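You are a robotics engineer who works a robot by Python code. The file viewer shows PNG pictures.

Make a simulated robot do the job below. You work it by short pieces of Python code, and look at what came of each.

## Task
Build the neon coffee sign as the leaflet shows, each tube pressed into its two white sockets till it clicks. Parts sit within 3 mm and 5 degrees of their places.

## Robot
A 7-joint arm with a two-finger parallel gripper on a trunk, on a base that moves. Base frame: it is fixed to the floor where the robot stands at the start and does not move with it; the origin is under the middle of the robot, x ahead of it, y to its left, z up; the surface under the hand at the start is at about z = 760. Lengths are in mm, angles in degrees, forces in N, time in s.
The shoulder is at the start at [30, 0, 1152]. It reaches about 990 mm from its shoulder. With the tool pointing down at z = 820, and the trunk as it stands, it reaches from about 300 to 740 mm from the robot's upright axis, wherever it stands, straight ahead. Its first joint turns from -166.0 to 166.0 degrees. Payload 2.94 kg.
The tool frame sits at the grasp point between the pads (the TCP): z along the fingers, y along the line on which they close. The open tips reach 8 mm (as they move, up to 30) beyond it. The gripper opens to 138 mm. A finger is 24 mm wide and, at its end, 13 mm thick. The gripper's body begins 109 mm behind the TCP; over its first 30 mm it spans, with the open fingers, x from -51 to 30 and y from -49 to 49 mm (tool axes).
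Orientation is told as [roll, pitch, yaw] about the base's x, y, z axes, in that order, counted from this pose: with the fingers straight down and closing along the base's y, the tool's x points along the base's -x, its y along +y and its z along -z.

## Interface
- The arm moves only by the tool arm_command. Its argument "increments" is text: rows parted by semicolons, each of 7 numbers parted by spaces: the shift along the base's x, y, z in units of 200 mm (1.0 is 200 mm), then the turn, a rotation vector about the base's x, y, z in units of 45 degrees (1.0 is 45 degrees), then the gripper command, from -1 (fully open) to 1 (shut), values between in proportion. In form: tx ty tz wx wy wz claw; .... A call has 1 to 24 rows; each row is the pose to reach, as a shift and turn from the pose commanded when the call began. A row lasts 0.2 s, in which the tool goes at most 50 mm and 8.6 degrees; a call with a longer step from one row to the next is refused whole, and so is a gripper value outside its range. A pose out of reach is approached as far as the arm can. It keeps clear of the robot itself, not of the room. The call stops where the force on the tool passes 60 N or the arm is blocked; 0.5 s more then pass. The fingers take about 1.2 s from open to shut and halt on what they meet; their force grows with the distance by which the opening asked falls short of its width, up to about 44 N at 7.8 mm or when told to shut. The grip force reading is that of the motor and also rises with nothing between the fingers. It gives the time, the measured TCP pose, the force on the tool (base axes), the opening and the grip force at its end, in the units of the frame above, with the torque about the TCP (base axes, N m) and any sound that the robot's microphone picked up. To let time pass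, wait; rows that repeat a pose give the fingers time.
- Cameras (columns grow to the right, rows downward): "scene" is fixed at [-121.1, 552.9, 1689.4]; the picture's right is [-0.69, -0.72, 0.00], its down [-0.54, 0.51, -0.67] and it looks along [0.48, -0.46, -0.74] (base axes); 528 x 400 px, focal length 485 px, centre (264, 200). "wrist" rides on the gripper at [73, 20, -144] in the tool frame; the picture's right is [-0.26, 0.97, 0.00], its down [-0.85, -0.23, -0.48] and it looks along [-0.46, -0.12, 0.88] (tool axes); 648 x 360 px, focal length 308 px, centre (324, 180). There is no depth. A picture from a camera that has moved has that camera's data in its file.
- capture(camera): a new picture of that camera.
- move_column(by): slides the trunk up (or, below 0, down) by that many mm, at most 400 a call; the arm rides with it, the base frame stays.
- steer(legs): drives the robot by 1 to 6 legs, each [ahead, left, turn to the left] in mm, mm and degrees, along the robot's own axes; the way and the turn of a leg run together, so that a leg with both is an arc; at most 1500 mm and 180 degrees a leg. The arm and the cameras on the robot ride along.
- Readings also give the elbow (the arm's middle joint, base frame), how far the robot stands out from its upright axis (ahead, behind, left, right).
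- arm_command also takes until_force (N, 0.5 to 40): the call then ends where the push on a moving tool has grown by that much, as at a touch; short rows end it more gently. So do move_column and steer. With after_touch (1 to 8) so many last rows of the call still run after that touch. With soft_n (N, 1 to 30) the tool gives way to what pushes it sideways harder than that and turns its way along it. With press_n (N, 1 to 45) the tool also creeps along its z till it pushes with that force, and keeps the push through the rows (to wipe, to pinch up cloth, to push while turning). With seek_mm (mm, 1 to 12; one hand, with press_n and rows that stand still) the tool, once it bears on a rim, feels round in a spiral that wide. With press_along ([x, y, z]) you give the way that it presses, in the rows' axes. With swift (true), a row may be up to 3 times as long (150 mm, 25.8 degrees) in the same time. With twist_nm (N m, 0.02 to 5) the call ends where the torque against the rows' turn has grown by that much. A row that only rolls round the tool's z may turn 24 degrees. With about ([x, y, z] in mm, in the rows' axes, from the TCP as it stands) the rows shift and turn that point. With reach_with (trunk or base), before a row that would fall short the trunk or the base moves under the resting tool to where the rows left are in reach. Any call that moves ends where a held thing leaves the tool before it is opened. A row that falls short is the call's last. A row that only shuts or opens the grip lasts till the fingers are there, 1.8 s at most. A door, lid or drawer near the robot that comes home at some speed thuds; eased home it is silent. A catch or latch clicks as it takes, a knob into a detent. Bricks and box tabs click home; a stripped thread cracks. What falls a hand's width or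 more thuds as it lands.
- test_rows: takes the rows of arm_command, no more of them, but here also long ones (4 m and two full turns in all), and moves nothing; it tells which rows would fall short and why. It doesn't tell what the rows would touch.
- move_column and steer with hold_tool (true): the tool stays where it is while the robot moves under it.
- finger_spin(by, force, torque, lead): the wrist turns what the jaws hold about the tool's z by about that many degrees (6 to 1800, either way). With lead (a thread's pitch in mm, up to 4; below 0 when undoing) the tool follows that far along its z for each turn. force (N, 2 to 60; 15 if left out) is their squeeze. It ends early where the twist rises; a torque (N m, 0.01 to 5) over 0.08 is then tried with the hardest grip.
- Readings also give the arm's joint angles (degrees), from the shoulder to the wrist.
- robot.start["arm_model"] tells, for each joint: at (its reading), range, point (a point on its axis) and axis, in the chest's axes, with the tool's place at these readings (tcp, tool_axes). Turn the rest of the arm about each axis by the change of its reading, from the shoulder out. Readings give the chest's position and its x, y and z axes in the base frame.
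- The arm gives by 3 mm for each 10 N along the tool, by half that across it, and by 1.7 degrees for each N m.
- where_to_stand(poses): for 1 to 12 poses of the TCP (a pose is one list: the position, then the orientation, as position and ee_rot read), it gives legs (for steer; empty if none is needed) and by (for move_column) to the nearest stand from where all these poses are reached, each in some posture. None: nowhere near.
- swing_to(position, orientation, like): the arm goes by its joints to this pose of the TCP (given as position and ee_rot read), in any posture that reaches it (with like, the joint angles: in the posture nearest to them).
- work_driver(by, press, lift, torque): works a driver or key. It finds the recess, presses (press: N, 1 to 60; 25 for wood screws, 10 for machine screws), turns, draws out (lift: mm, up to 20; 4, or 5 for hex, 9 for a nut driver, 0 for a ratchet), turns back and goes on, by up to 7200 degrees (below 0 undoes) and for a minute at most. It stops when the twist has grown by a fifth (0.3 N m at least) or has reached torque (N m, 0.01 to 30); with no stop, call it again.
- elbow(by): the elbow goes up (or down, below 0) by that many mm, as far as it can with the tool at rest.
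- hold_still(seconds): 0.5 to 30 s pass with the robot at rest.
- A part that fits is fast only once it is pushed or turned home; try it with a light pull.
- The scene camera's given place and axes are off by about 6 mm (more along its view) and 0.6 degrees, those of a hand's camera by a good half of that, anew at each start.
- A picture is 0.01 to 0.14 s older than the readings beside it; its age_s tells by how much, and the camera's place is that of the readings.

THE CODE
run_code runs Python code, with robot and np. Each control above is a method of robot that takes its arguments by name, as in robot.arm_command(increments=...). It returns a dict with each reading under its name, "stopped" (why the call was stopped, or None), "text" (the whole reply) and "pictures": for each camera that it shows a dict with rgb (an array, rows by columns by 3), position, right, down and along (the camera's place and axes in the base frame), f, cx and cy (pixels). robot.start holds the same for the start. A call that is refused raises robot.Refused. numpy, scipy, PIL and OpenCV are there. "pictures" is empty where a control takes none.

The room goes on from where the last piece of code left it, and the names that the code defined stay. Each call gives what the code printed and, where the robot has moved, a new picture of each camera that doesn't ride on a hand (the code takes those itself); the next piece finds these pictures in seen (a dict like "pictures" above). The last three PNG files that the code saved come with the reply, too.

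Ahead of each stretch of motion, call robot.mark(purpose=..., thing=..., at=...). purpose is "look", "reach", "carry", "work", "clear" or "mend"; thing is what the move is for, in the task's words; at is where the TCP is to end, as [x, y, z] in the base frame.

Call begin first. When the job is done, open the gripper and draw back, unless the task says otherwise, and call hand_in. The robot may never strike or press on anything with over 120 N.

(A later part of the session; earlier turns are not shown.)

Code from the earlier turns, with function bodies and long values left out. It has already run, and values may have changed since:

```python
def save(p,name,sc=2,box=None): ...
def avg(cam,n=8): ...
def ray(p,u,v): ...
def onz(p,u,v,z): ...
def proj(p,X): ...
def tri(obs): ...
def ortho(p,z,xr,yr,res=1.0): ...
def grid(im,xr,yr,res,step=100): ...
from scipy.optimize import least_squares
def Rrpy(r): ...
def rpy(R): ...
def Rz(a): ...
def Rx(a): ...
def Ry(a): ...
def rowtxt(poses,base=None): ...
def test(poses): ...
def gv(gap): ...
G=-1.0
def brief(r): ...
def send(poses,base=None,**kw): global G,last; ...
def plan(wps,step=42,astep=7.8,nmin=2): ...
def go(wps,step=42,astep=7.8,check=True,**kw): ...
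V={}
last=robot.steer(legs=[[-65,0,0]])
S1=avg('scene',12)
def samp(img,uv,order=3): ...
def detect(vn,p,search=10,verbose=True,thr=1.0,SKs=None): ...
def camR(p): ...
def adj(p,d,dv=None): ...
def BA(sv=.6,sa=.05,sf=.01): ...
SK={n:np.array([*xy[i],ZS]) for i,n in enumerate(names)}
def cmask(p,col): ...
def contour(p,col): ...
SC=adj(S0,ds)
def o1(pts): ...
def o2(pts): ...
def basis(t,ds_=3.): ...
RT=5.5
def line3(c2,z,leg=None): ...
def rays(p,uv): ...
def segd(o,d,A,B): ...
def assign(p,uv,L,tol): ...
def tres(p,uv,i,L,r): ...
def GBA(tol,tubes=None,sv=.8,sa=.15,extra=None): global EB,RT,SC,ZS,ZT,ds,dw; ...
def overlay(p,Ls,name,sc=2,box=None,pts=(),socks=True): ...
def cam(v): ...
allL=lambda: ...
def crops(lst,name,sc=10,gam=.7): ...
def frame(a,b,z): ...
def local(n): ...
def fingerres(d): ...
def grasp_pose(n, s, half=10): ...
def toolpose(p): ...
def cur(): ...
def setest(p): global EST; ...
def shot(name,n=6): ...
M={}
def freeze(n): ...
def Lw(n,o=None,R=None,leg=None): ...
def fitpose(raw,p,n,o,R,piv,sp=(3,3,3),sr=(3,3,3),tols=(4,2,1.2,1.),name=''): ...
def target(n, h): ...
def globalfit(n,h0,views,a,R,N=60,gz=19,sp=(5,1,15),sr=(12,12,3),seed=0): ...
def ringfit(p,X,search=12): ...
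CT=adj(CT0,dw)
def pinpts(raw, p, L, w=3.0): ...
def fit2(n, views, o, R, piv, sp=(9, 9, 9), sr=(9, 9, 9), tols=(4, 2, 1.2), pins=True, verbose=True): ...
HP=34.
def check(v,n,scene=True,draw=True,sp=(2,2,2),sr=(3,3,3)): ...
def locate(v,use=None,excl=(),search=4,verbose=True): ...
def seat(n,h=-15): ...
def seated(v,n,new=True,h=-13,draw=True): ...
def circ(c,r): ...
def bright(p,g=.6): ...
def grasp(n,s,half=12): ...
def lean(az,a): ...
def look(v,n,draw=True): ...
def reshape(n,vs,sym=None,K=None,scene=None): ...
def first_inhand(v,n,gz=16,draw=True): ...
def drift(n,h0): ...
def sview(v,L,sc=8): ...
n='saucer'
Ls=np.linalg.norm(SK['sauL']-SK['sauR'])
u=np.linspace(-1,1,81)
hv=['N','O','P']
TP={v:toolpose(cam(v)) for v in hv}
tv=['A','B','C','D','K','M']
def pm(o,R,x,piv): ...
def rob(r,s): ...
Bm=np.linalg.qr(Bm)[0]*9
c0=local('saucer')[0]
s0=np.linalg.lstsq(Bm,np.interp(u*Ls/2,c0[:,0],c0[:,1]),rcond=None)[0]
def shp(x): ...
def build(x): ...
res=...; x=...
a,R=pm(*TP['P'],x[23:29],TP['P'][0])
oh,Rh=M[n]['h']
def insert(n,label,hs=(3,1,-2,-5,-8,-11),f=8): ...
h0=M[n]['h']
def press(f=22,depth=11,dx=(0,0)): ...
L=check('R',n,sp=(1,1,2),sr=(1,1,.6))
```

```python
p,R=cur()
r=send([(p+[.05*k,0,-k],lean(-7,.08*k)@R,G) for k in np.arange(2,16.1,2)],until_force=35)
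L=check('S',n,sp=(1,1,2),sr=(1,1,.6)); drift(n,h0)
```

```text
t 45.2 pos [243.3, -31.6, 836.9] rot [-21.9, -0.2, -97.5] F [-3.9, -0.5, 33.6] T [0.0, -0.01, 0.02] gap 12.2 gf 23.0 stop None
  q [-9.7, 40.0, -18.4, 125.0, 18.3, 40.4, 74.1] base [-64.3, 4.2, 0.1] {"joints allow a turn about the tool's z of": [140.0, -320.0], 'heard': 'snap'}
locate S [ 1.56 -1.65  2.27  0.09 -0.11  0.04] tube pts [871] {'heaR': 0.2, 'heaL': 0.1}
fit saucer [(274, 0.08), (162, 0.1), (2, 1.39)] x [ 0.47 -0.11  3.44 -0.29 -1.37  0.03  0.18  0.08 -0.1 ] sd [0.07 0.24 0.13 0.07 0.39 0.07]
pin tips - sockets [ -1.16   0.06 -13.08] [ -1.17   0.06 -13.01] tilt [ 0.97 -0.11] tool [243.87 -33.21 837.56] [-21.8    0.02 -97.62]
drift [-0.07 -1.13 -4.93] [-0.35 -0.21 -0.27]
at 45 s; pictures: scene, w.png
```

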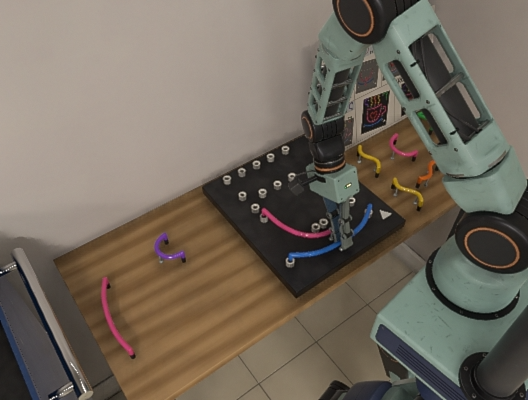

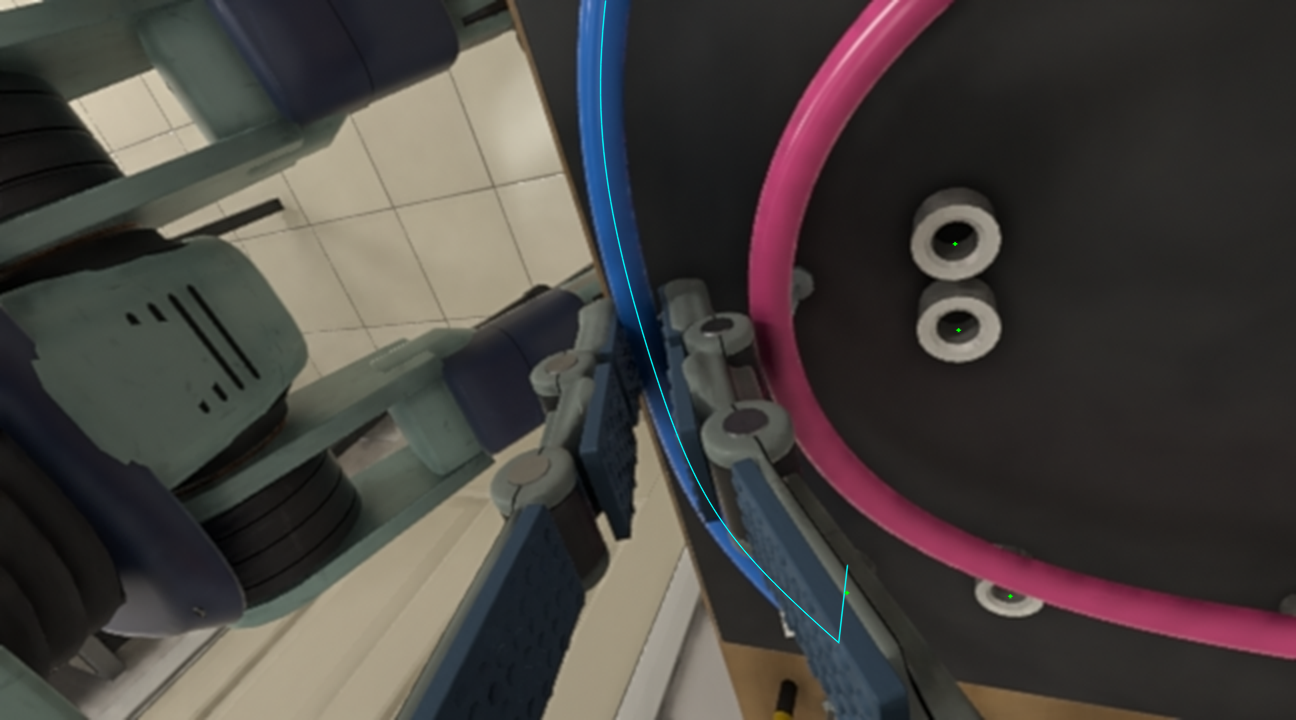

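```python
p,R=cur()
r=send([(p+[-.3,0,k],R,G) for k in (6,11,13.5,13.5)])
L=check('T',n,sp=(1,1,2),sr=(1,1,.6),draw=False); drift(n,h0)
```

```text
t 46.4 pos [243.3, -32.6, 840.0] rot [-21.2, -0.3, -97.6] F [0.6, -1.1, 1.3] T [0.03, -0.19, 0.04] gap 10.4 gf 18.2 stop None
  q [-10.0, 39.0, -18.7, 125.7, 18.2, 40.0, 74.3] base [-64.2, 4.2, 0.1] {"joints allow a turn about the tool's z of": [140.0, -320.0], 'heard': 'pop'}
locate T [ 0.49 -0.64  0.39  0.15 -0.01  0.14] tube pts [879] {'hanB': 0.1, 'heaR': 0.1, 'heaL': 0.0}
fit saucer [(267, 0.09), (158, 0.11), (2, 0.39)] x [ 0.21  0.22 -0.19  0.55  3.94 -0.06  0.15  0.08 -1.31] sd [0.07 0.25 0.14 0.11 0.52 0.08]
pin tips - sockets [ -1.58   0.   -12.46] [ -0.97  -0.08 -12.26] tilt [ 4.5  -0.52] tool [245.31 -33.77 840.77] [-21.39  -0.06 -97.42]
drift [ 0.13  0.3  -2.44] [ 3.63 -0.15 -0.24]
at 46 s; pictures: scene
```

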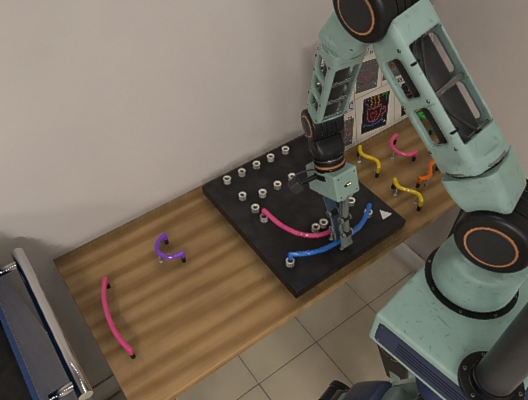

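```python
p,R=cur(); pt,Rt=target(n,2)
robot.mark(purpose='mend',thing='blue saucer tube',at=list(pt))
r=send([(*target(n,h),G) for h in (-9,-5,-1,2)])
L=check('U',n,sp=(1,1,1),sr=(2,2,.6)); drift(n,h0); sview('U',L)
```

```text
t 47.6 pos [240.7, -31.7, 850.2] rot [-16.9, -0.1, -97.5] F [0.9, -1.0, 0.1] T [0.01, -0.07, -0.04] gap 10.0 gf 16.3 stop None
  q [-10.4, 34.6, -18.9, 130.3, 18.7, 35.2, 73.5] base [-64.3, 4.2, 0.1] {"joints allow a turn about the tool's z of": [140.0, -320.0]}
locate U [ 1.26 -1.04 -0.41  0.08 -0.13  0.06] tube pts [882, 17] {'hanB': 0.0, 'heaR': 0.1, 'heaL': 0.1}
fit saucer [(298, 0.09), (156, 0.11), (2, 0.22)] x [ 0.17  0.38  0.31  0.33  3.22 -0.2   0.1   0.11 -1.67] sd [0.06 0.16 0.16 0.11 0.52 0.06]
pin tips - sockets [-1.38  0.7  -2.93] [-1.47  0.72 -2.81] tilt [ 3.2  -0.38] tool [242.95 -33.08 849.58] [-16.83   0.06 -97.39]
drift [ 0.4   1.16 -0.77] [ 6.87 -0.16 -0.02]
at 48 s; pictures: scene, w.png, s.png
```

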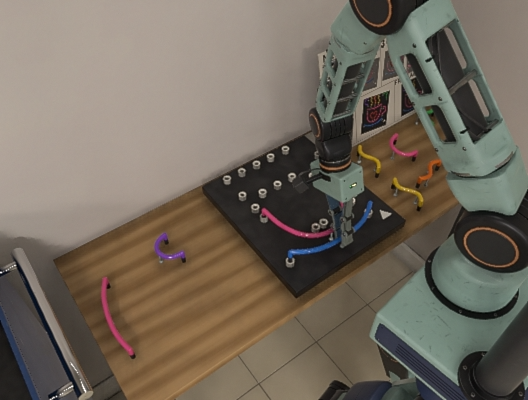

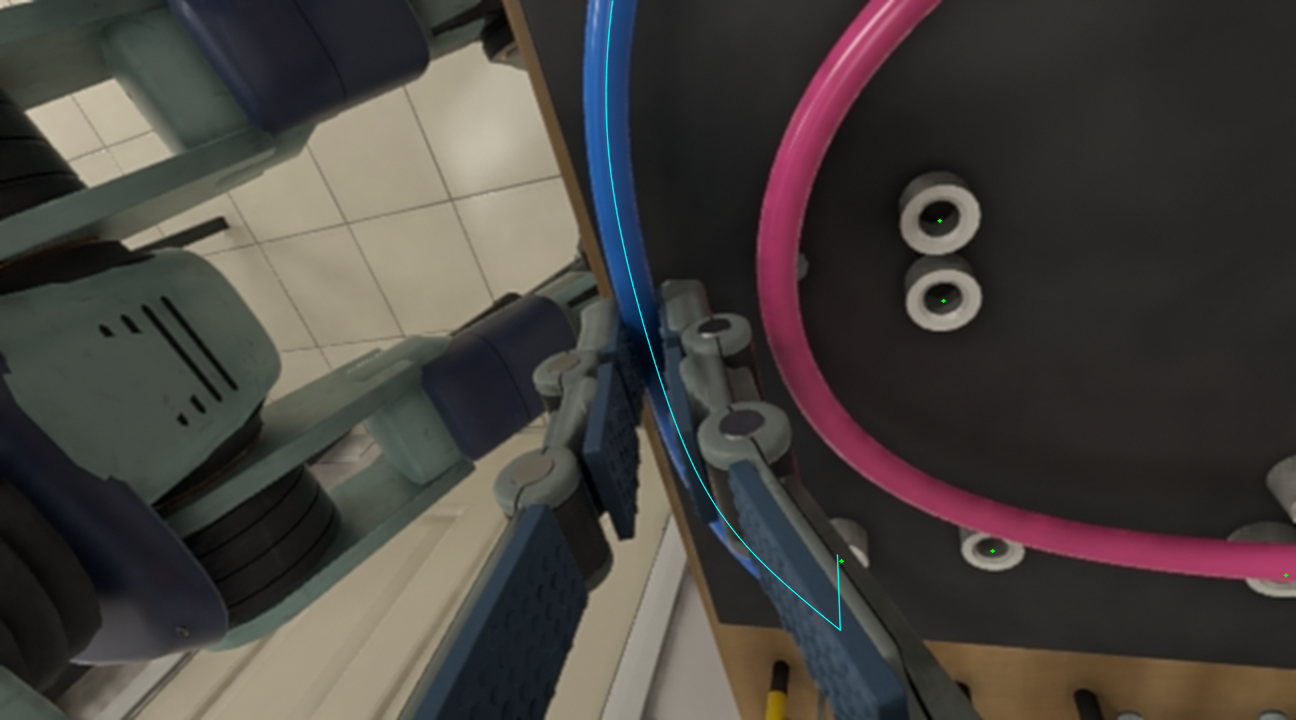

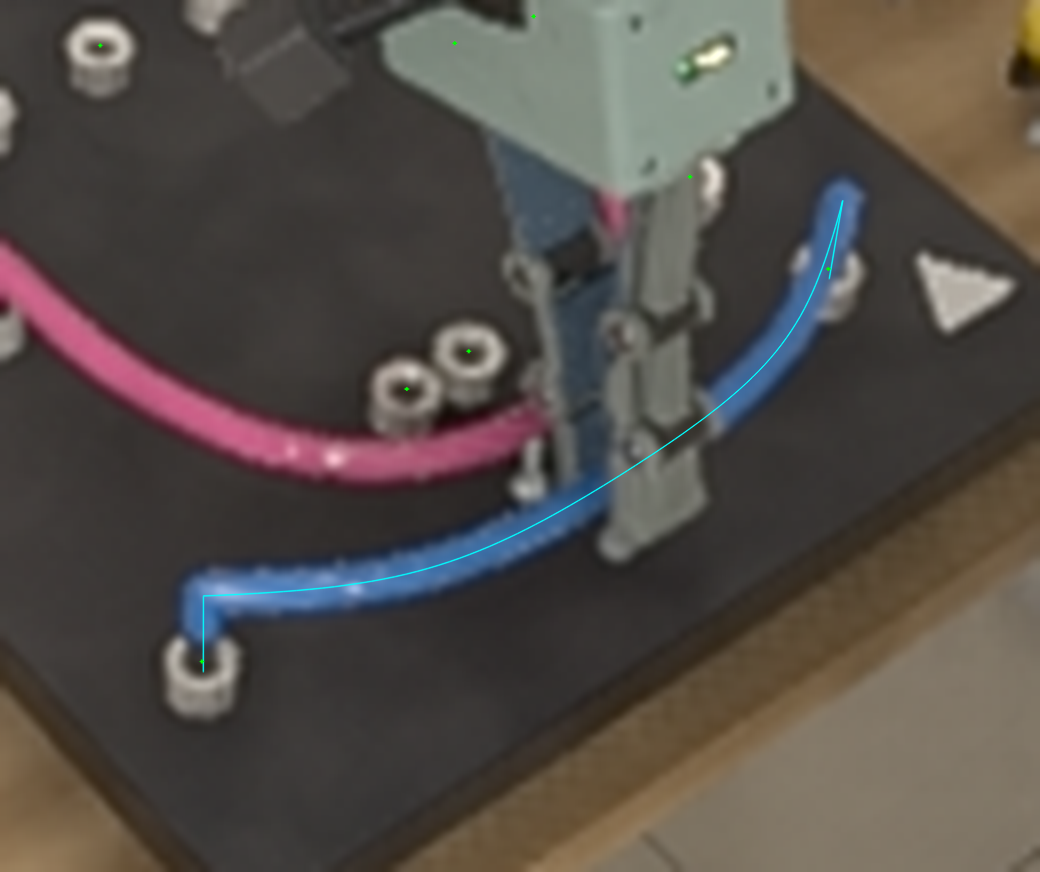

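```python
def home(n,label,hs=(3,0,-4,-8),f=35,off=(0,0,0),last_h=-32):
    robot.mark(purpose='work',thing=label,at=list(target(n,-13)[0]))
    rows=[]
    for h in list(hs)+list(np.arange(-11,last_h-.1,-2.5)):
        p,R=target(n,h); rows.append((p+off,R,G))
    return send(rows,until_force=f)
h0=M[n]['h']
r=home('saucer','blue saucer tube into its sockets',hs=(-4,-8),off=(-.6,0,0))
L=check('U2',n,sp=(1,1,3),sr=(2,2,.6)); drift(n,h0)
```

```text
t 50.3 pos [238.9, -31.2, 827.4] rot [-13.1, 0.2, -97.4] F [-3.5, 1.2, 26.7] T [-0.04, -0.44, 0.0] gap 11.7 gf 23.7 stop None
  q [-7.7, 36.2, -15.9, 133.3, 22.1, 26.6, 70.2] base [-64.3, 4.2, 0.1] {"joints allow a turn about the tool's z of": [140.0, -320.0], 'heard': 'snap'}
locate U2 [ 1.12 -1.5   0.88  0.06 -0.15  0.14] tube pts [872] {'hanB': 0.1, 'heaR': 0.2, 'heaL': 0.1}
fit saucer [(375, 0.07), (162, 0.12)] x [ 1.11 -0.08 10.24  0.1   1.46  0.12  0.07  0.07  0.  ] sd [0.06 0.22 0.16 0.08 0.47 0.07]
pin tips - sockets [ -1.12   0.06 -12.89] [ -0.77   0.01 -13.19] tilt [ 0.78 -0.17] tool [239.87 -33.55 827.91] [-12.95   0.25 -97.39]
drift [ 0.2  -0.87 -9.31] [ 1.46 -0.12 -0.09]
at 50 s; pictures: scene, w.png
```

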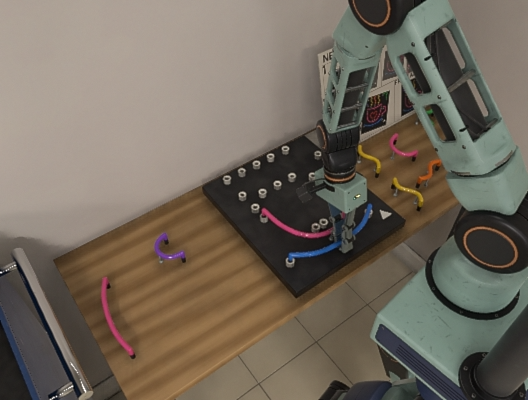

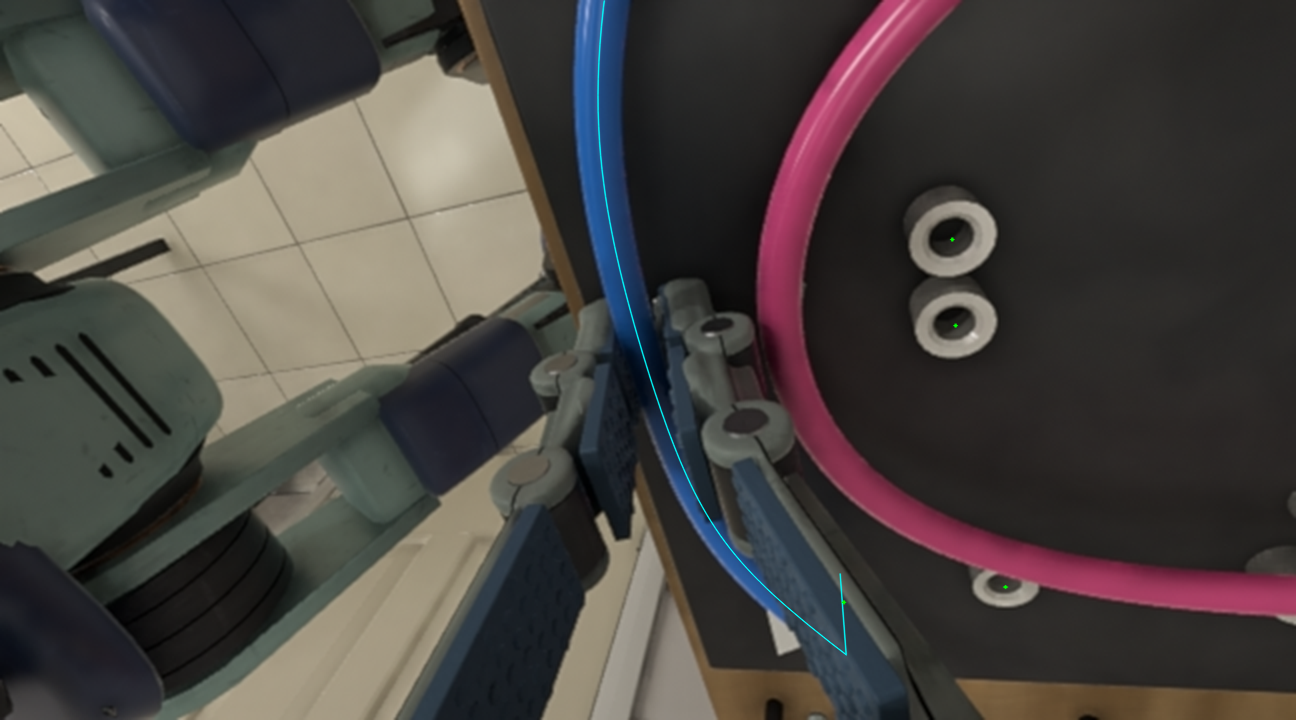

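```python
p,R=cur(); z=R[:,2]
robot.mark(purpose='clear',thing='blue saucer tube',at=list(p-z*45))
r=send([(p+[0,0,3.5],R,G),(p+[0,0,6.5],R,G),(p+[0,0,6.5],R,gv(17)),(p+[0,0,8]-z*10,R,gv(17)),(p+[0,0,8]-z*28,R,gv(17)),(p+[0,0,8]-z*48,R,gv(17))])
assert 'heard' not in r
L=seated('V1','saucer',draw=False); M['saucer']['state']='done'
gp,ga=grasp('rim',.5); print(gp,ga)
Rg=Rrpy([0,0,ga-180]); p,R=cur()
robot.mark(purpose='reach',thing='pink rim tube',at=list(gp+[0,0,16]))
go([([310,130,905],Rrpy([-5,0,-60]),gv(22)),(gp+[-15,-45,85],Rg,gv(26)),(gp+[0,0,55],Rg,gv(26))])
def look(v,n,draw=True):
    shot(v); p=locate(v); setest(p); a,R=toolpose(p)
    if draw: overlay(p,[Lw(k,leg=HP) for k in M if M[k]['state']!='hand'],'w.png')
    return a,R
a,R=look('V2','rim'); print(R.T@(gp-a))
```

```text
t 52.1 pos [250.9, -32.5, 875.6] rot [-13.5, 0.0, -97.6] F [-0.9, 0.6, 0.5] T [-0.02, 0.02, -0.02] gap 16.6 gf 0.0 stop None
  q [-12.2, 29.1, -21.1, 131.9, 17.3, 35.8, 74.4] base [-64.3, 4.2, 0.1] {"joints allow a turn about the tool's z of": [140.0, -320.0]}
locate V1 [ 0.52 -1.89 -0.58  0.18  0.04  0.08] tube pts [843, 138, 87] {'hanB': 0.1, 'heaR': 0.1, 'heaL': 0.0}
fit saucer [(350, 0.07), (188, 0.1)] x [-0.56  0.03  0.55 -0.16 -0.03 -0.    0.09  0.08  0.  ] sd [0.05 0.14 0.45 0.21 0.72 0.06]
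saucer pin tips - sockets [ -0.54  -0.07 -12.76] [ -0.55  -0.07 -12.13] tilt [-0.03  0.16]
[456.32 445.64 796.  ] 164.0744023886703
t 55.6 pos [456.0, 447.6, 853.0] rot [-0.3, -0.1, -16.0] F [0.5, 0.5, 0.3] T [-0.01, -0.04, -0.01] gap 25.8 gf 0.1 stop None
  q [-42.4, 66.5, 0.2, 52.6, -0.5, 61.1, 58.6] base [-64.3, 4.2, 0.1] {"joints allow a turn about the tool's z of": [130.0, -250.0]}
locate V2 [ 0.06  0.36  0.39  0.01  0.26 -0.02] tube pts [491, 214] {}
[-0.64 -0.65 56.94]
at 56 s; pictures: scene, w.png
```

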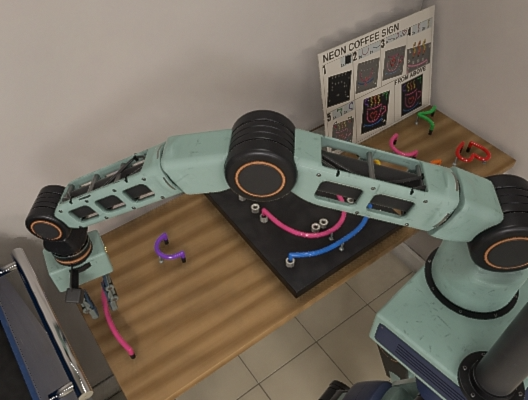

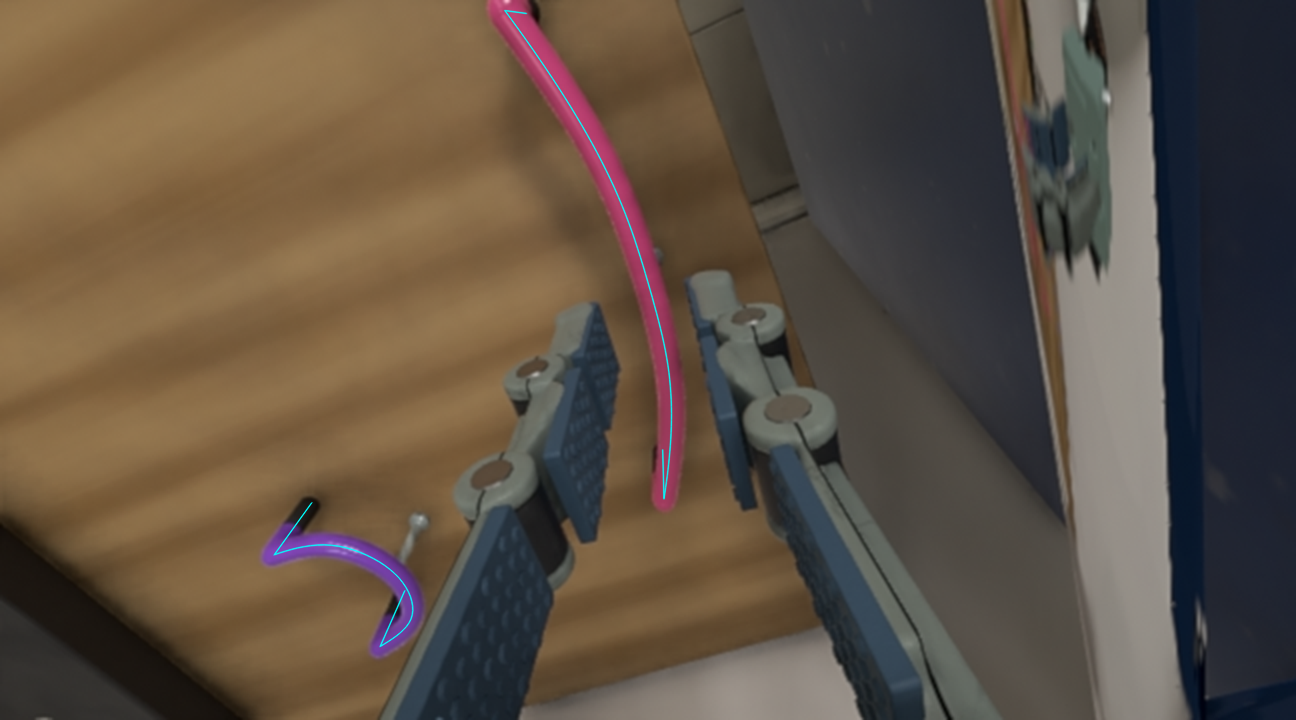

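```python
n='rim'; reshape('rim',['C','D','E','M','N','O','V2'],sym='m'); gp,ga=grasp(n,.5); Rg=Rrpy([0,0,ga-180]); GG=gv(5)
def pick(n,gp,Rg,gz=17,gap=22,v=None):
    go([(gp-Rg[:,2]*38,Rg,gv(gap)),(gp-Rg[:,2]*gz,Rg,gv(gap))],step=18)
    p,R=cur(); r=send([(p,R,GG),(p,R,GG)])
    first_inhand(v or n+'_g',n,gz,draw=False); overlay(cam(v or n+'_g'),[],'w0.png')
    assert 8<r['finger_gap']<15 and r['gripper_force']>10
pick(n,gp,Rg); h0=M[n]['h']
p,R=cur(); pt,Rt=target(n,6); print(pt,rpy(Rt))
robot.mark(purpose='carry',thing='pink rim tube',at=list(target(n,-12)[0]))
go([(p+[0,-8,45],R,GG),([440,300,900],Rz(25)@R,GG),(pt+[0,25,40],Rt,GG),(pt,Rt,GG)],step=38)
L=check('rim_h',n,sp=(.7,.7,.7),sr=(.6,.6,.6)); drift(n,h0); sview('rim_h',L)
```

```text
rim [(150, 0.07), (264, 0.12), (228, 0.11), (46, 0.09), (302, 0.1), (170, 0.07), (388, 0.09), (491, 0.12)] [451.42 428.46 796.  ] 163.84 L 181.96 182.09 shifts [-0.14  0.04  0.08 -0.07]
t 56.8 pos [455.6, 445.6, 810.1] rot [0.1, -0.3, -16.5] F [-0.4, 0.3, 0.6] T [-0.05, 0.02, -0.02] gap 21.3 gf 0.0 stop None
  q [-42.2, 69.7, 0.1, 53.4, -0.3, 56.6, 58.8] base [-64.3, 4.2, 0.1] {"joints allow a turn about the tool's z of": [130.0, -250.0]}
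t 57.7 pos [455.5, 445.5, 810.0] rot [0.1, -0.3, -16.5] F [-1.0, 0.0, 0.1] T [0.03, -0.02, -0.01] gap 10.0 gf 29.8 stop None
  q [-42.2, 69.7, 0.1, 53.5, -0.3, 56.5, 58.9] base [-64.3, 4.2, 0.1] {'mean force': [0.19, -0.17, -0.17], "joints allow a turn about the tool's z of": [130.0, -250.0]}
locate rim_g [-0.14 -0.58 -0.69 -0.02  0.19 -0.03] tube pts [208] {}
fit rim [(478, 0.14), (87, 0.14)] x [-1.15 -2.63  0.1  -0.07  0.05 -0.18 -0.17 -0.08  0.  ] sd [0.45 0.17 0.59 0.55 0.27 0.08]
in hand at [ 0.77 -0.17 14.09] tilt [0.05 0.07]
[430.48 -56.83 858.56] [ 0.14 -0.11 82.47]
t 61.6 pos [429.1, -55.9, 856.5] rot [0.5, -0.1, 82.4] F [0.4, 0.1, 0.0] T [0.03, 0.0, 0.01] gap 10.0 gf 29.3 stop None
  q [24.3, 42.0, 21.8, 108.3, -25.5, 35.1, -68.6] base [-64.3, 4.2, 0.1] {"joints allow a turn about the tool's z of": [310.0, -130.0]}
locate rim_h [ 1.02 -3.02  0.04  0.13  0.12  0.09] tube pts [592] {'purT': 0.1, 'y1T': 0.1, 'orT': 0.0, 'y2T': 0.1, 'grT': 0.1, 'orB': 0.1, 'y2B': 0.1, 'heaR': 0.1, 'heaL': 0.1, 'sauL': 0.3}
fit rim [(455, 0.13), (108, 0.1)] x [ 0.13  0.85 -0.92 -0.02  0.03 -0.07  0.29  0.12  0.  ] sd [0.04 0.15 0.21 0.13 0.42 0.05]
pin tips - sockets [ 0.22 -0.88  2.96] [ 0.04 -0.73  3.27] tilt [0.57 0.02] tool [430.94 -58.45 856.77] [ 0.67 -0.04 82.48]
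drift [-0.84 -0.03  0.93] [-0.03  0.02  0.07]
at 62 s; pictures: scene, w0.png, w.png, s.png
```

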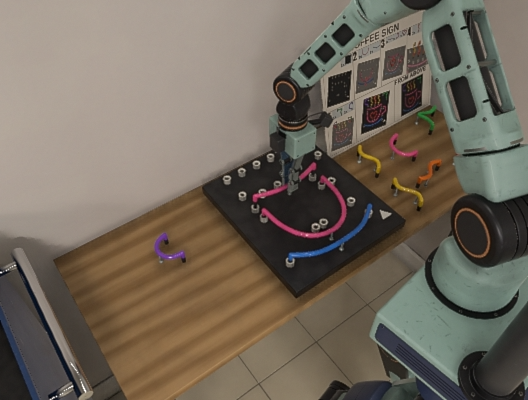

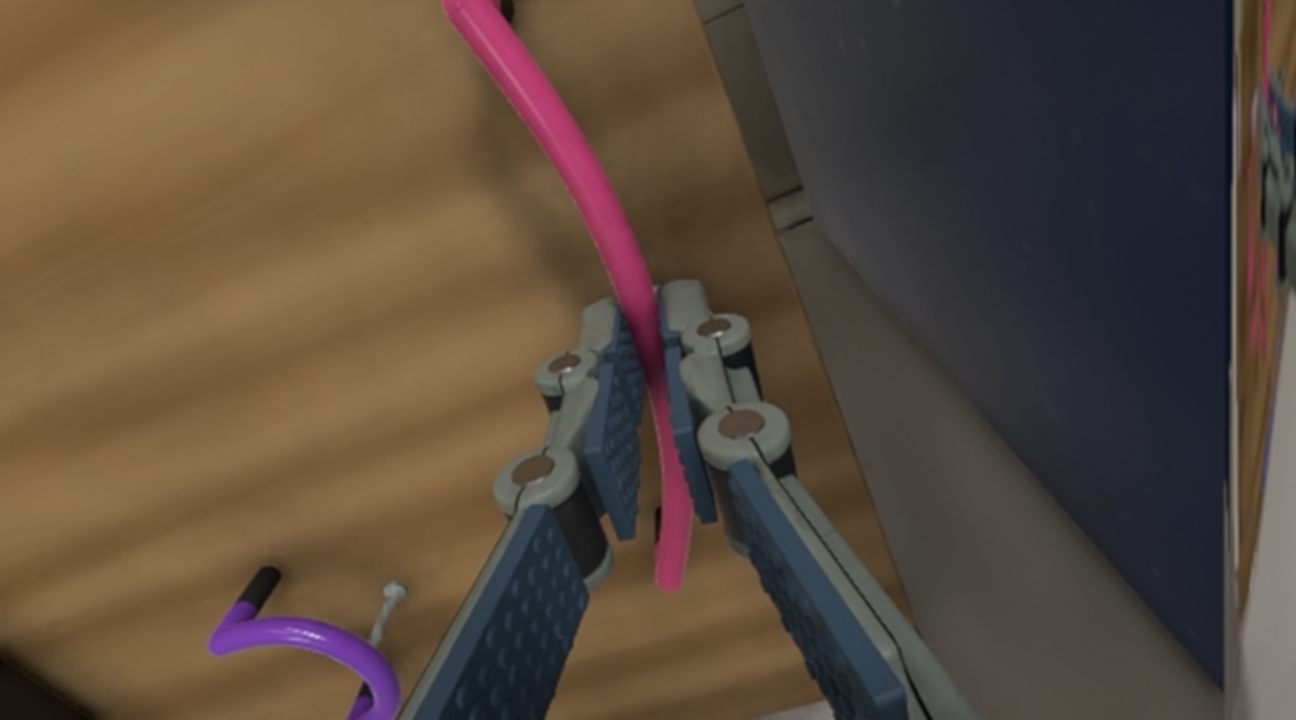

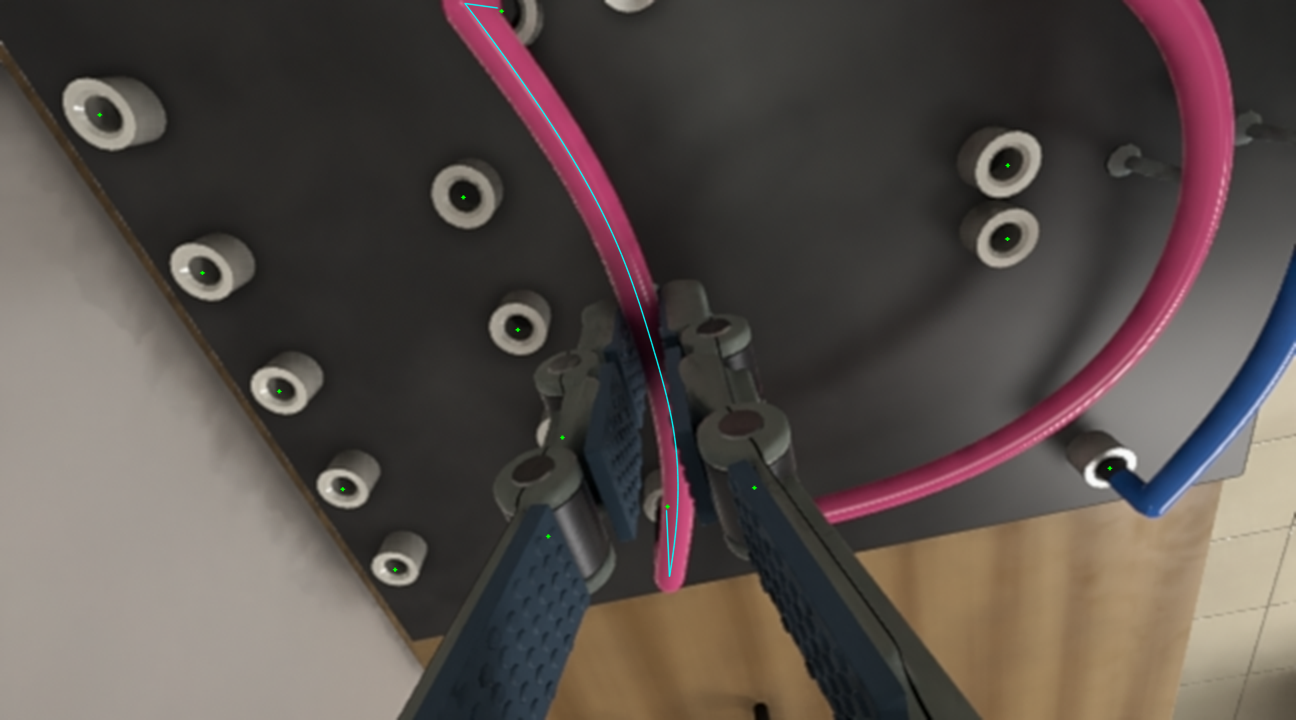

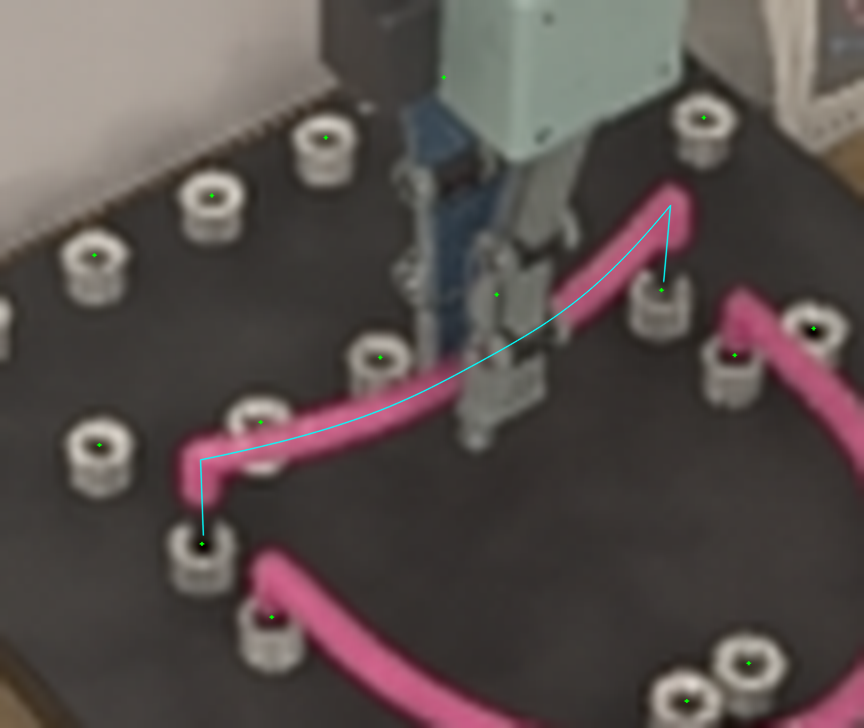

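```python
h0=M[n]['h']
r=home(n,'pink rim tube into its sockets',hs=(0,-4,-8),f=32,last_h=-26)
L=check('rim_p',n,sp=(1,1,3),sr=(2,2,.6)); drift(n,h0)
```

```text
t 63.9 pos [428.7, -55.9, 838.7] rot [-0.5, -0.2, 82.6] F [-5.3, -3.9, 23.7] T [-0.01, 0.05, -0.04] gap 10.0 gf 29.5 stop None
  q [23.1, 43.9, 20.3, 108.7, -27.0, 31.6, -67.5] base [-64.3, 4.2, 0.1] {"joints allow a turn about the tool's z of": [310.0, -130.0], 'heard': 'snap'}
locate rim_p [ 0.87 -2.09  0.33 -0.02  0.06  0.08] tube pts [527] {'purT': 0.1, 'y1T': 0.1, 'orT': 0.0, 'y2T': 0.1, 'grT': 0.1, 'orB': 0.1, 'y2B': 0.1, 'heaR': 0.1, 'heaL': 0.1}
fit rim [(465, 0.13), (108, 0.1)] x [-0.14  0.11  1.53  0.45  2.23 -0.13  0.27  0.1   0.  ] sd [0.05 0.22 0.27 0.16 0.46 0.07]
pin tips - sockets [ -1.1    0.33 -13.05] [ -0.9    0.43 -13.56] tilt [ 1.66 -0.37] tool [430.23 -57.62 839.17] [-0.46 -0.13 82.74]
drift [-0.04  0.07 -0.82] [-2.27 -0.16  0.14]
at 64 s; pictures: scene, w.png
```

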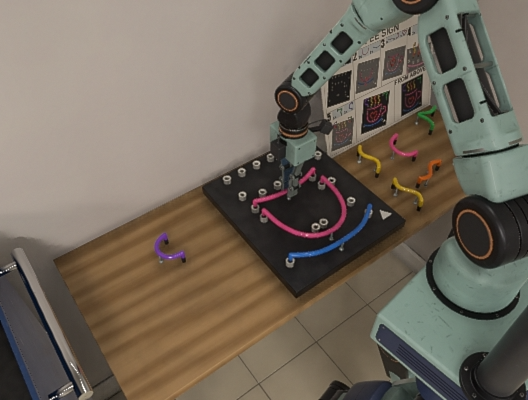

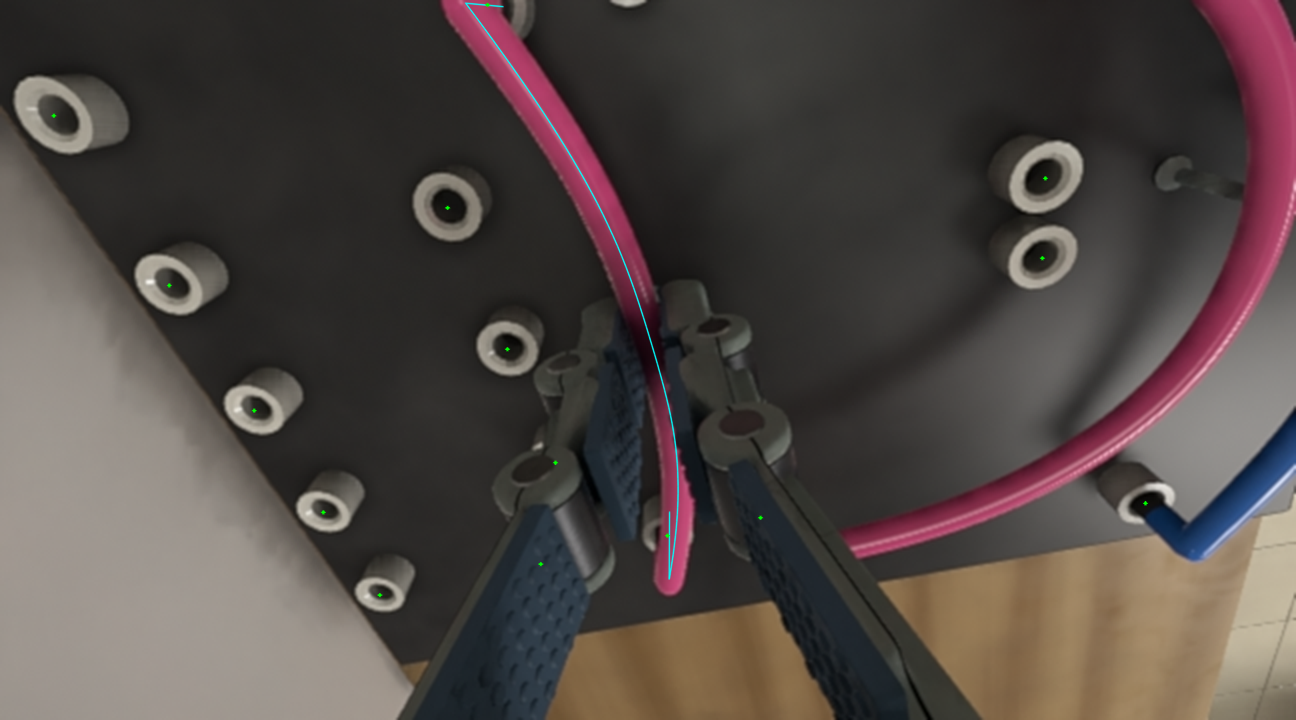

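```python
def release(n,label,gap,up=45):
    p,R=cur(); z=R[:,2]; F=np.array(last['force']); un=max(0,(F[2]-5)*.3) if F[2]>6 else 0; q=p+[0,0,un]
    robot.mark(purpose='clear',thing=label,at=list(p-z*up))
    rows=([(q,R,G)] if un>0 else [])+[(q,R,gv(gap)),(q-z*8,R,gv(gap)),(q-z*25,R,gv(gap)),(q-z*up,R,gv(gap))]
    r=send(rows); L=seated(n+'_s',n,draw=False); M[n]['state']='done'
    assert 'heard' not in r and not r['stopped']
def pinch(n,az,off):
    # closing direction az (degrees, tube frame); pads centred off mm to its left
    Q=Rz(az); c=M[n]['c']@Q[:2,:2]; k=abs(c[:,1]-off)<=12; lo,hi=c[k,0].min(),c[k,0].max()
    d=M[n]['R']@Q[:,0]
    return M[n]['o']+M[n]['R']@Q@[(lo+hi)/2,off,0],np.degrees(np.arctan2(d[1],d[0])),hi-lo+10
release('rim','pink rim tube',22)
n='handle'; print(M[n]['c'][::3].T); gp,az,wd=pinch(n,0,3); print(gp,az,wd); Rg=Rrpy([0,0,az+90]); p,R=cur()
robot.mark(purpose='reach',thing='pink handle tube',at=list(gp+[0,0,10]))
go([([375,-200,890],Rg,gv(60)),(gp+[0,30,85],Rg,gv(wd+14)),(gp+[0,0,50],Rg,gv(wd+14))])
a,R=look('han_l',n); print(R.T@(gp-a))
```

```text
t 65.6 pos [428.8, -53.4, 879.9] rot [-0.1, -0.4, 82.7] F [0.2, 0.5, -0.5] T [-0.03, -0.03, -0.01] gap 21.8 gf 0.0 stop None
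  q [25.5, 38.9, 23.5, 109.2, -24.1, 36.6, -69.6] base [-64.3, 4.2, 0.1] {"joints allow a turn about the tool's z of": [310.0, -130.0]}
locate rim_s [-0.19 -1.02  0.39  0.04 -0.03  0.03] tube pts [528, 22] {'purT': 0.1, 'y1T': 0.1, 'orT': 0.0, 'y2T': 0.1, 'grT': 0.1, 'orB': 0.1, 'y2B': 0.1, 'heaR': 0.1, 'heaL': 0.1, 'sauL': 0.3}
fit rim [(512, 0.11), (121, 0.11)] x [-0.05 -0.02 -0.24  0.34  1.44  0.1   0.33  0.11  0.  ] sd [0.03 0.12 0.21 0.16 0.56 0.05]
rim pin tips - sockets [ -1.07   0.14 -12.99] [ -0.75   0.22 -13.47] tilt [ 1.44 -0.33]
[[-40.03 -41.1  -39.62 -35.98 -30.56 -23.75 -15.96  -7.56   1.04   9.39  17.06  23.7   29.3   33.99  37.86]
 [ -0.    11.16  20.71  28.61  34.86  39.43  42.33  43.61  43.33  41.46  37.91  32.63  25.71  17.24   7.34]]
[ 347.54 -431.73  796.  ] -13.132604987289007 91.13539271789944
t 68.3 pos [343.6, -429.1, 844.6] rot [0.1, -0.1, 77.0] F [0.1, 0.1, 0.5] T [-0.02, -0.01, 0.01] gap 104.6 gf 0.0 stop None
  q [62.2, 54.5, 20.9, 83.6, -23.6, 46.3, -109.9] base [-64.3, 4.2, 0.1] {"joints allow a turn about the tool's z of": [330.0, -80.0]}
locate han_l [ 1.74 -3.27  0.77 -0.04  0.08  0.06] tube pts [250, 103, 196, 359] {}
[-1.1  -1.54 49.27]
at 68 s; pictures: scene, w.png
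```

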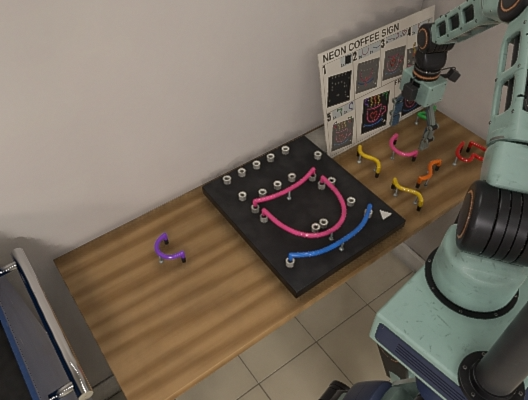

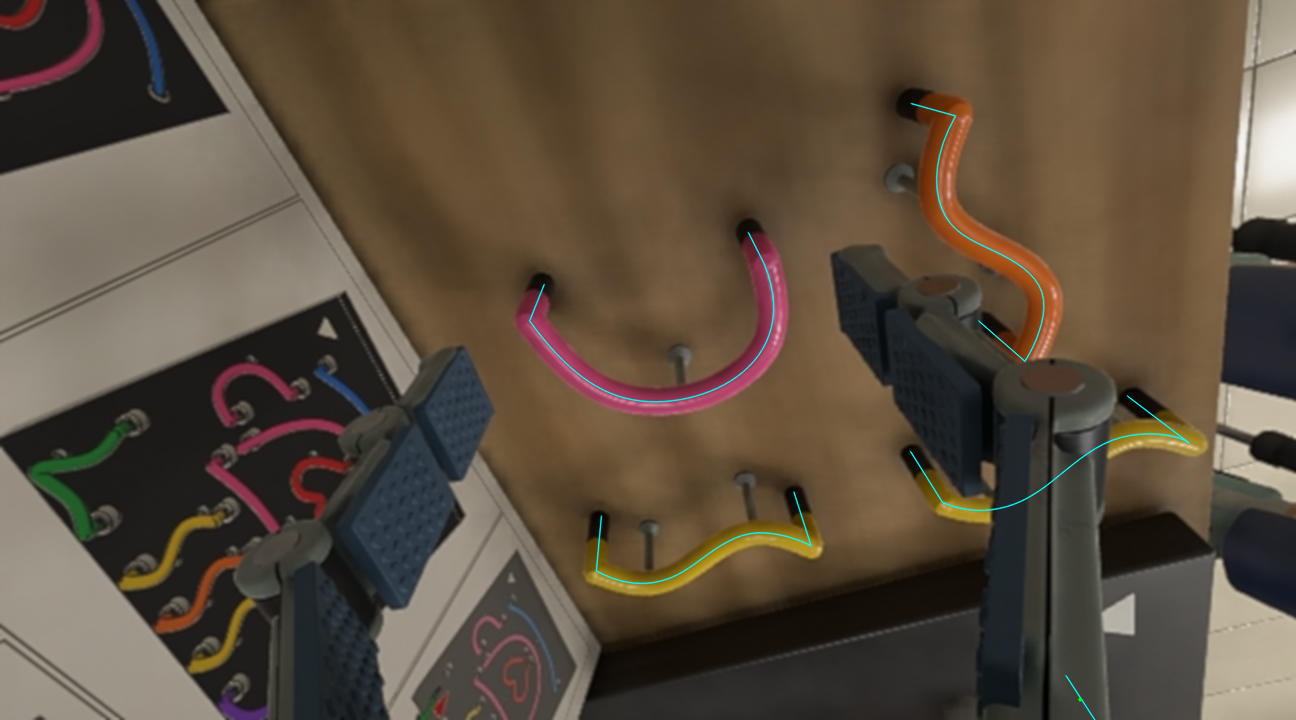

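```python
reshape('handle',['start','back','A','han_l'],K=9); reshape('orange',['start','back','han_l'],K=9); reshape('yB',['start','back','A','K','han_l'],K=9); reshape('yA',['start','back','A','K','han_l'],K=9)
for k in ('orange','yA','yB'): c=M[k]['c']; print(k,np.interp(np.linspace(-40,40,9),c[:,0],c[:,1]))
p=locate('han_l'); setest(p)
gp,az,wd=pinch(n,0,3); Rg=Rrpy([0,0,az+90]); print(gp,az,wd)
def pick(n,gp,Rg,gz,gap,wd,sq=5):
    global GG
    GG=gv(wd-sq)
    go([(gp-Rg[:,2]*(gz+22),Rg,gv(gap)),(gp-Rg[:,2]*gz,Rg,gv(gap))],step=18)
    assert np.linalg.norm(last['force'])<4
    p,R=cur(); r=send([(p,R,GG),(p,R,GG)])
    first_inhand(n+'_g',n,gz,draw=False); a,R=cur(); oh,Rh=M[n]['h']; overlay(cam(n+'_g'),[Lw(n,a+R@oh,R@Rh,HP)],'w0.png')
    assert abs(r['finger_gap']-wd)<4 and r['gripper_force']>8
pick(n,gp,Rg,10,wd+13,wd); h0=M[n]['h']
p,R=cur(); pt,Rt=target(n,7); print(pt,rpy(Rt))
robot.mark(purpose='carry',thing='pink handle tube',at=list(target(n,-12)[0]))
go([(p+[0,0,50],R,GG),(p+[-12,50,95],Rz(-30)@R,GG)],step=38)
L=check('han_c',n,sp=(1,1,1),sr=(1,1,1)); drift(n,h0)
```

```text
handle [(71, 0.1), (170, 0.15), (155, 0.12), (238, 0.08), (359, 0.1)] [ 347.35 -434.84  796.  ] -13.28 L 80.38 80.39 shifts [ 0.05  0.   -0.11 -0.17]
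orange [(67, 0.1), (102, 0.1), (98, 0.08), (197, 0.11)] [ 241.94 -394.86  796.  ] -89.39 L 91.78 91.79 shifts [ 0.    0.12  0.   -0.19]
yB [(41, 0.06), (126, 0.09), (116, 0.09), (172, 0.08), (110, 0.07), (252, 0.08)] [ 382.68 -316.59  796.  ] 161.2 L 91.81 91.78 shifts [-0.09 -0.   -0.1  -0.31]
yA [(58, 0.1), (140, 0.13), (135, 0.09), (117, 0.06), (53, 0.06), (103, 0.17)] [ 239.05 -291.51  796.  ] 170.61 L 91.76 91.88 shifts [ 0.01  0.01  0.05 -0.31]
orange [ -4.38  -9.72 -10.66  -6.84  -0.01   6.94  10.69   9.86   4.65]
yA [ -4.55  -9.6  -10.37  -6.62   0.41   7.16  10.81   9.83   4.48]
yB [ -4.57  -9.83 -10.59  -6.71   0.03   7.08  10.73   9.69   4.37]
locate han_l [ 1.77 -3.21  0.74 -0.05  0.08  0.06] tube pts [252, 103, 197, 359] {}
[ 347.75 -431.85  796.  ] -13.280771552343609 90.98019391527828
t 69.5 pos [346.9, -430.1, 806.8] rot [0.0, 0.0, 76.5] F [0.4, -0.7, 0.4] T [0.01, 0.0, -0.03] gap 104.6 gf 0.0 stop None
  q [61.0, 58.8, 19.5, 82.3, -24.6, 43.1, -108.6] base [-64.3, 4.2, 0.1] {"joints allow a turn about the tool's z of": [330.0, -80.0]}
t 70.7 pos [346.9, -430.2, 806.6] rot [0.0, 0.0, 76.5] F [-0.2, 0.5, 0.1] T [0.03, -0.04, -0.02] gap 90.1 gf 16.8 stop None
  q [61.0, 58.8, 19.5, 82.3, -24.6, 43.1, -108.6] base [-64.3, 4.2, 0.1] {'mean force': [-0.11, -0.14, -0.05], "joints allow a turn about the tool's z of": [330.0, -80.0]}
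locate handle_g [ 1.08 -2.1   0.12 -0.22 -0.05  0.05] tube pts [279, 125, 256] {}
fit handle [(403, 0.12), (64, 0.11), (25, 0.19)] x [ 0.6   0.25  0.06 -0.1   0.45 -0.07 -0.25 -0.16  0.44] sd [0.09 0.14 0.12 0.29 0.21 0.2 ]
in hand at [-16.96 -32.98  10.69] tilt [0.45 0.09]
[ 351.93 -167.1   855.82] [  -0.55   -0.08 -102.43]
t 72.6 pos [336.3, -380.0, 900.6] rot [-0.3, -0.1, 46.4] F [-0.6, 0.4, 0.3] T [-0.02, -0.01, -0.01] gap 90.1 gf 17.4 stop None
  q [56.7, 42.3, 15.4, 94.8, -14.8, 44.6, -81.1] base [-64.3, 4.2, 0.1] {"joints allow a turn about the tool's z of": [310.0, -120.0]}
locate han_c [ 1.29 -1.37  0.48 -0.11 -0.01  0.01] tube pts [294, 79, 56, 137, 242, 83, 235] {'grB': 0.2, 'y2B': 0.2, 'rimR': 0.2, 'cupL': 0.4, 'hanB': 0.3, 'sauR': 0.3, 'heaR': 0.0, 'heaL': 0.1}
fit handle [(426, 0.16), (69, 0.13), (14, 0.04)] x [-0.06 -0.24  0.    0.58  0.37  0.34 -0.17 -0.09  0.96] sd [0.08 0.11 0.11 0.23 0.24 0.2 ]
pin tips - sockets [ -84.81 -185.14   52.66] [  52.43 -257.19   51.48] tilt [ 0.68 -0.5 ] tool [ 338.24 -382.52  900.88] [-0.38  0.19 46.46]
drift [ 0.21 -0.13  0.01] [-0.67 -0.16 -0.34]
at 73 s; pictures: scene, w0.png, w.png
```

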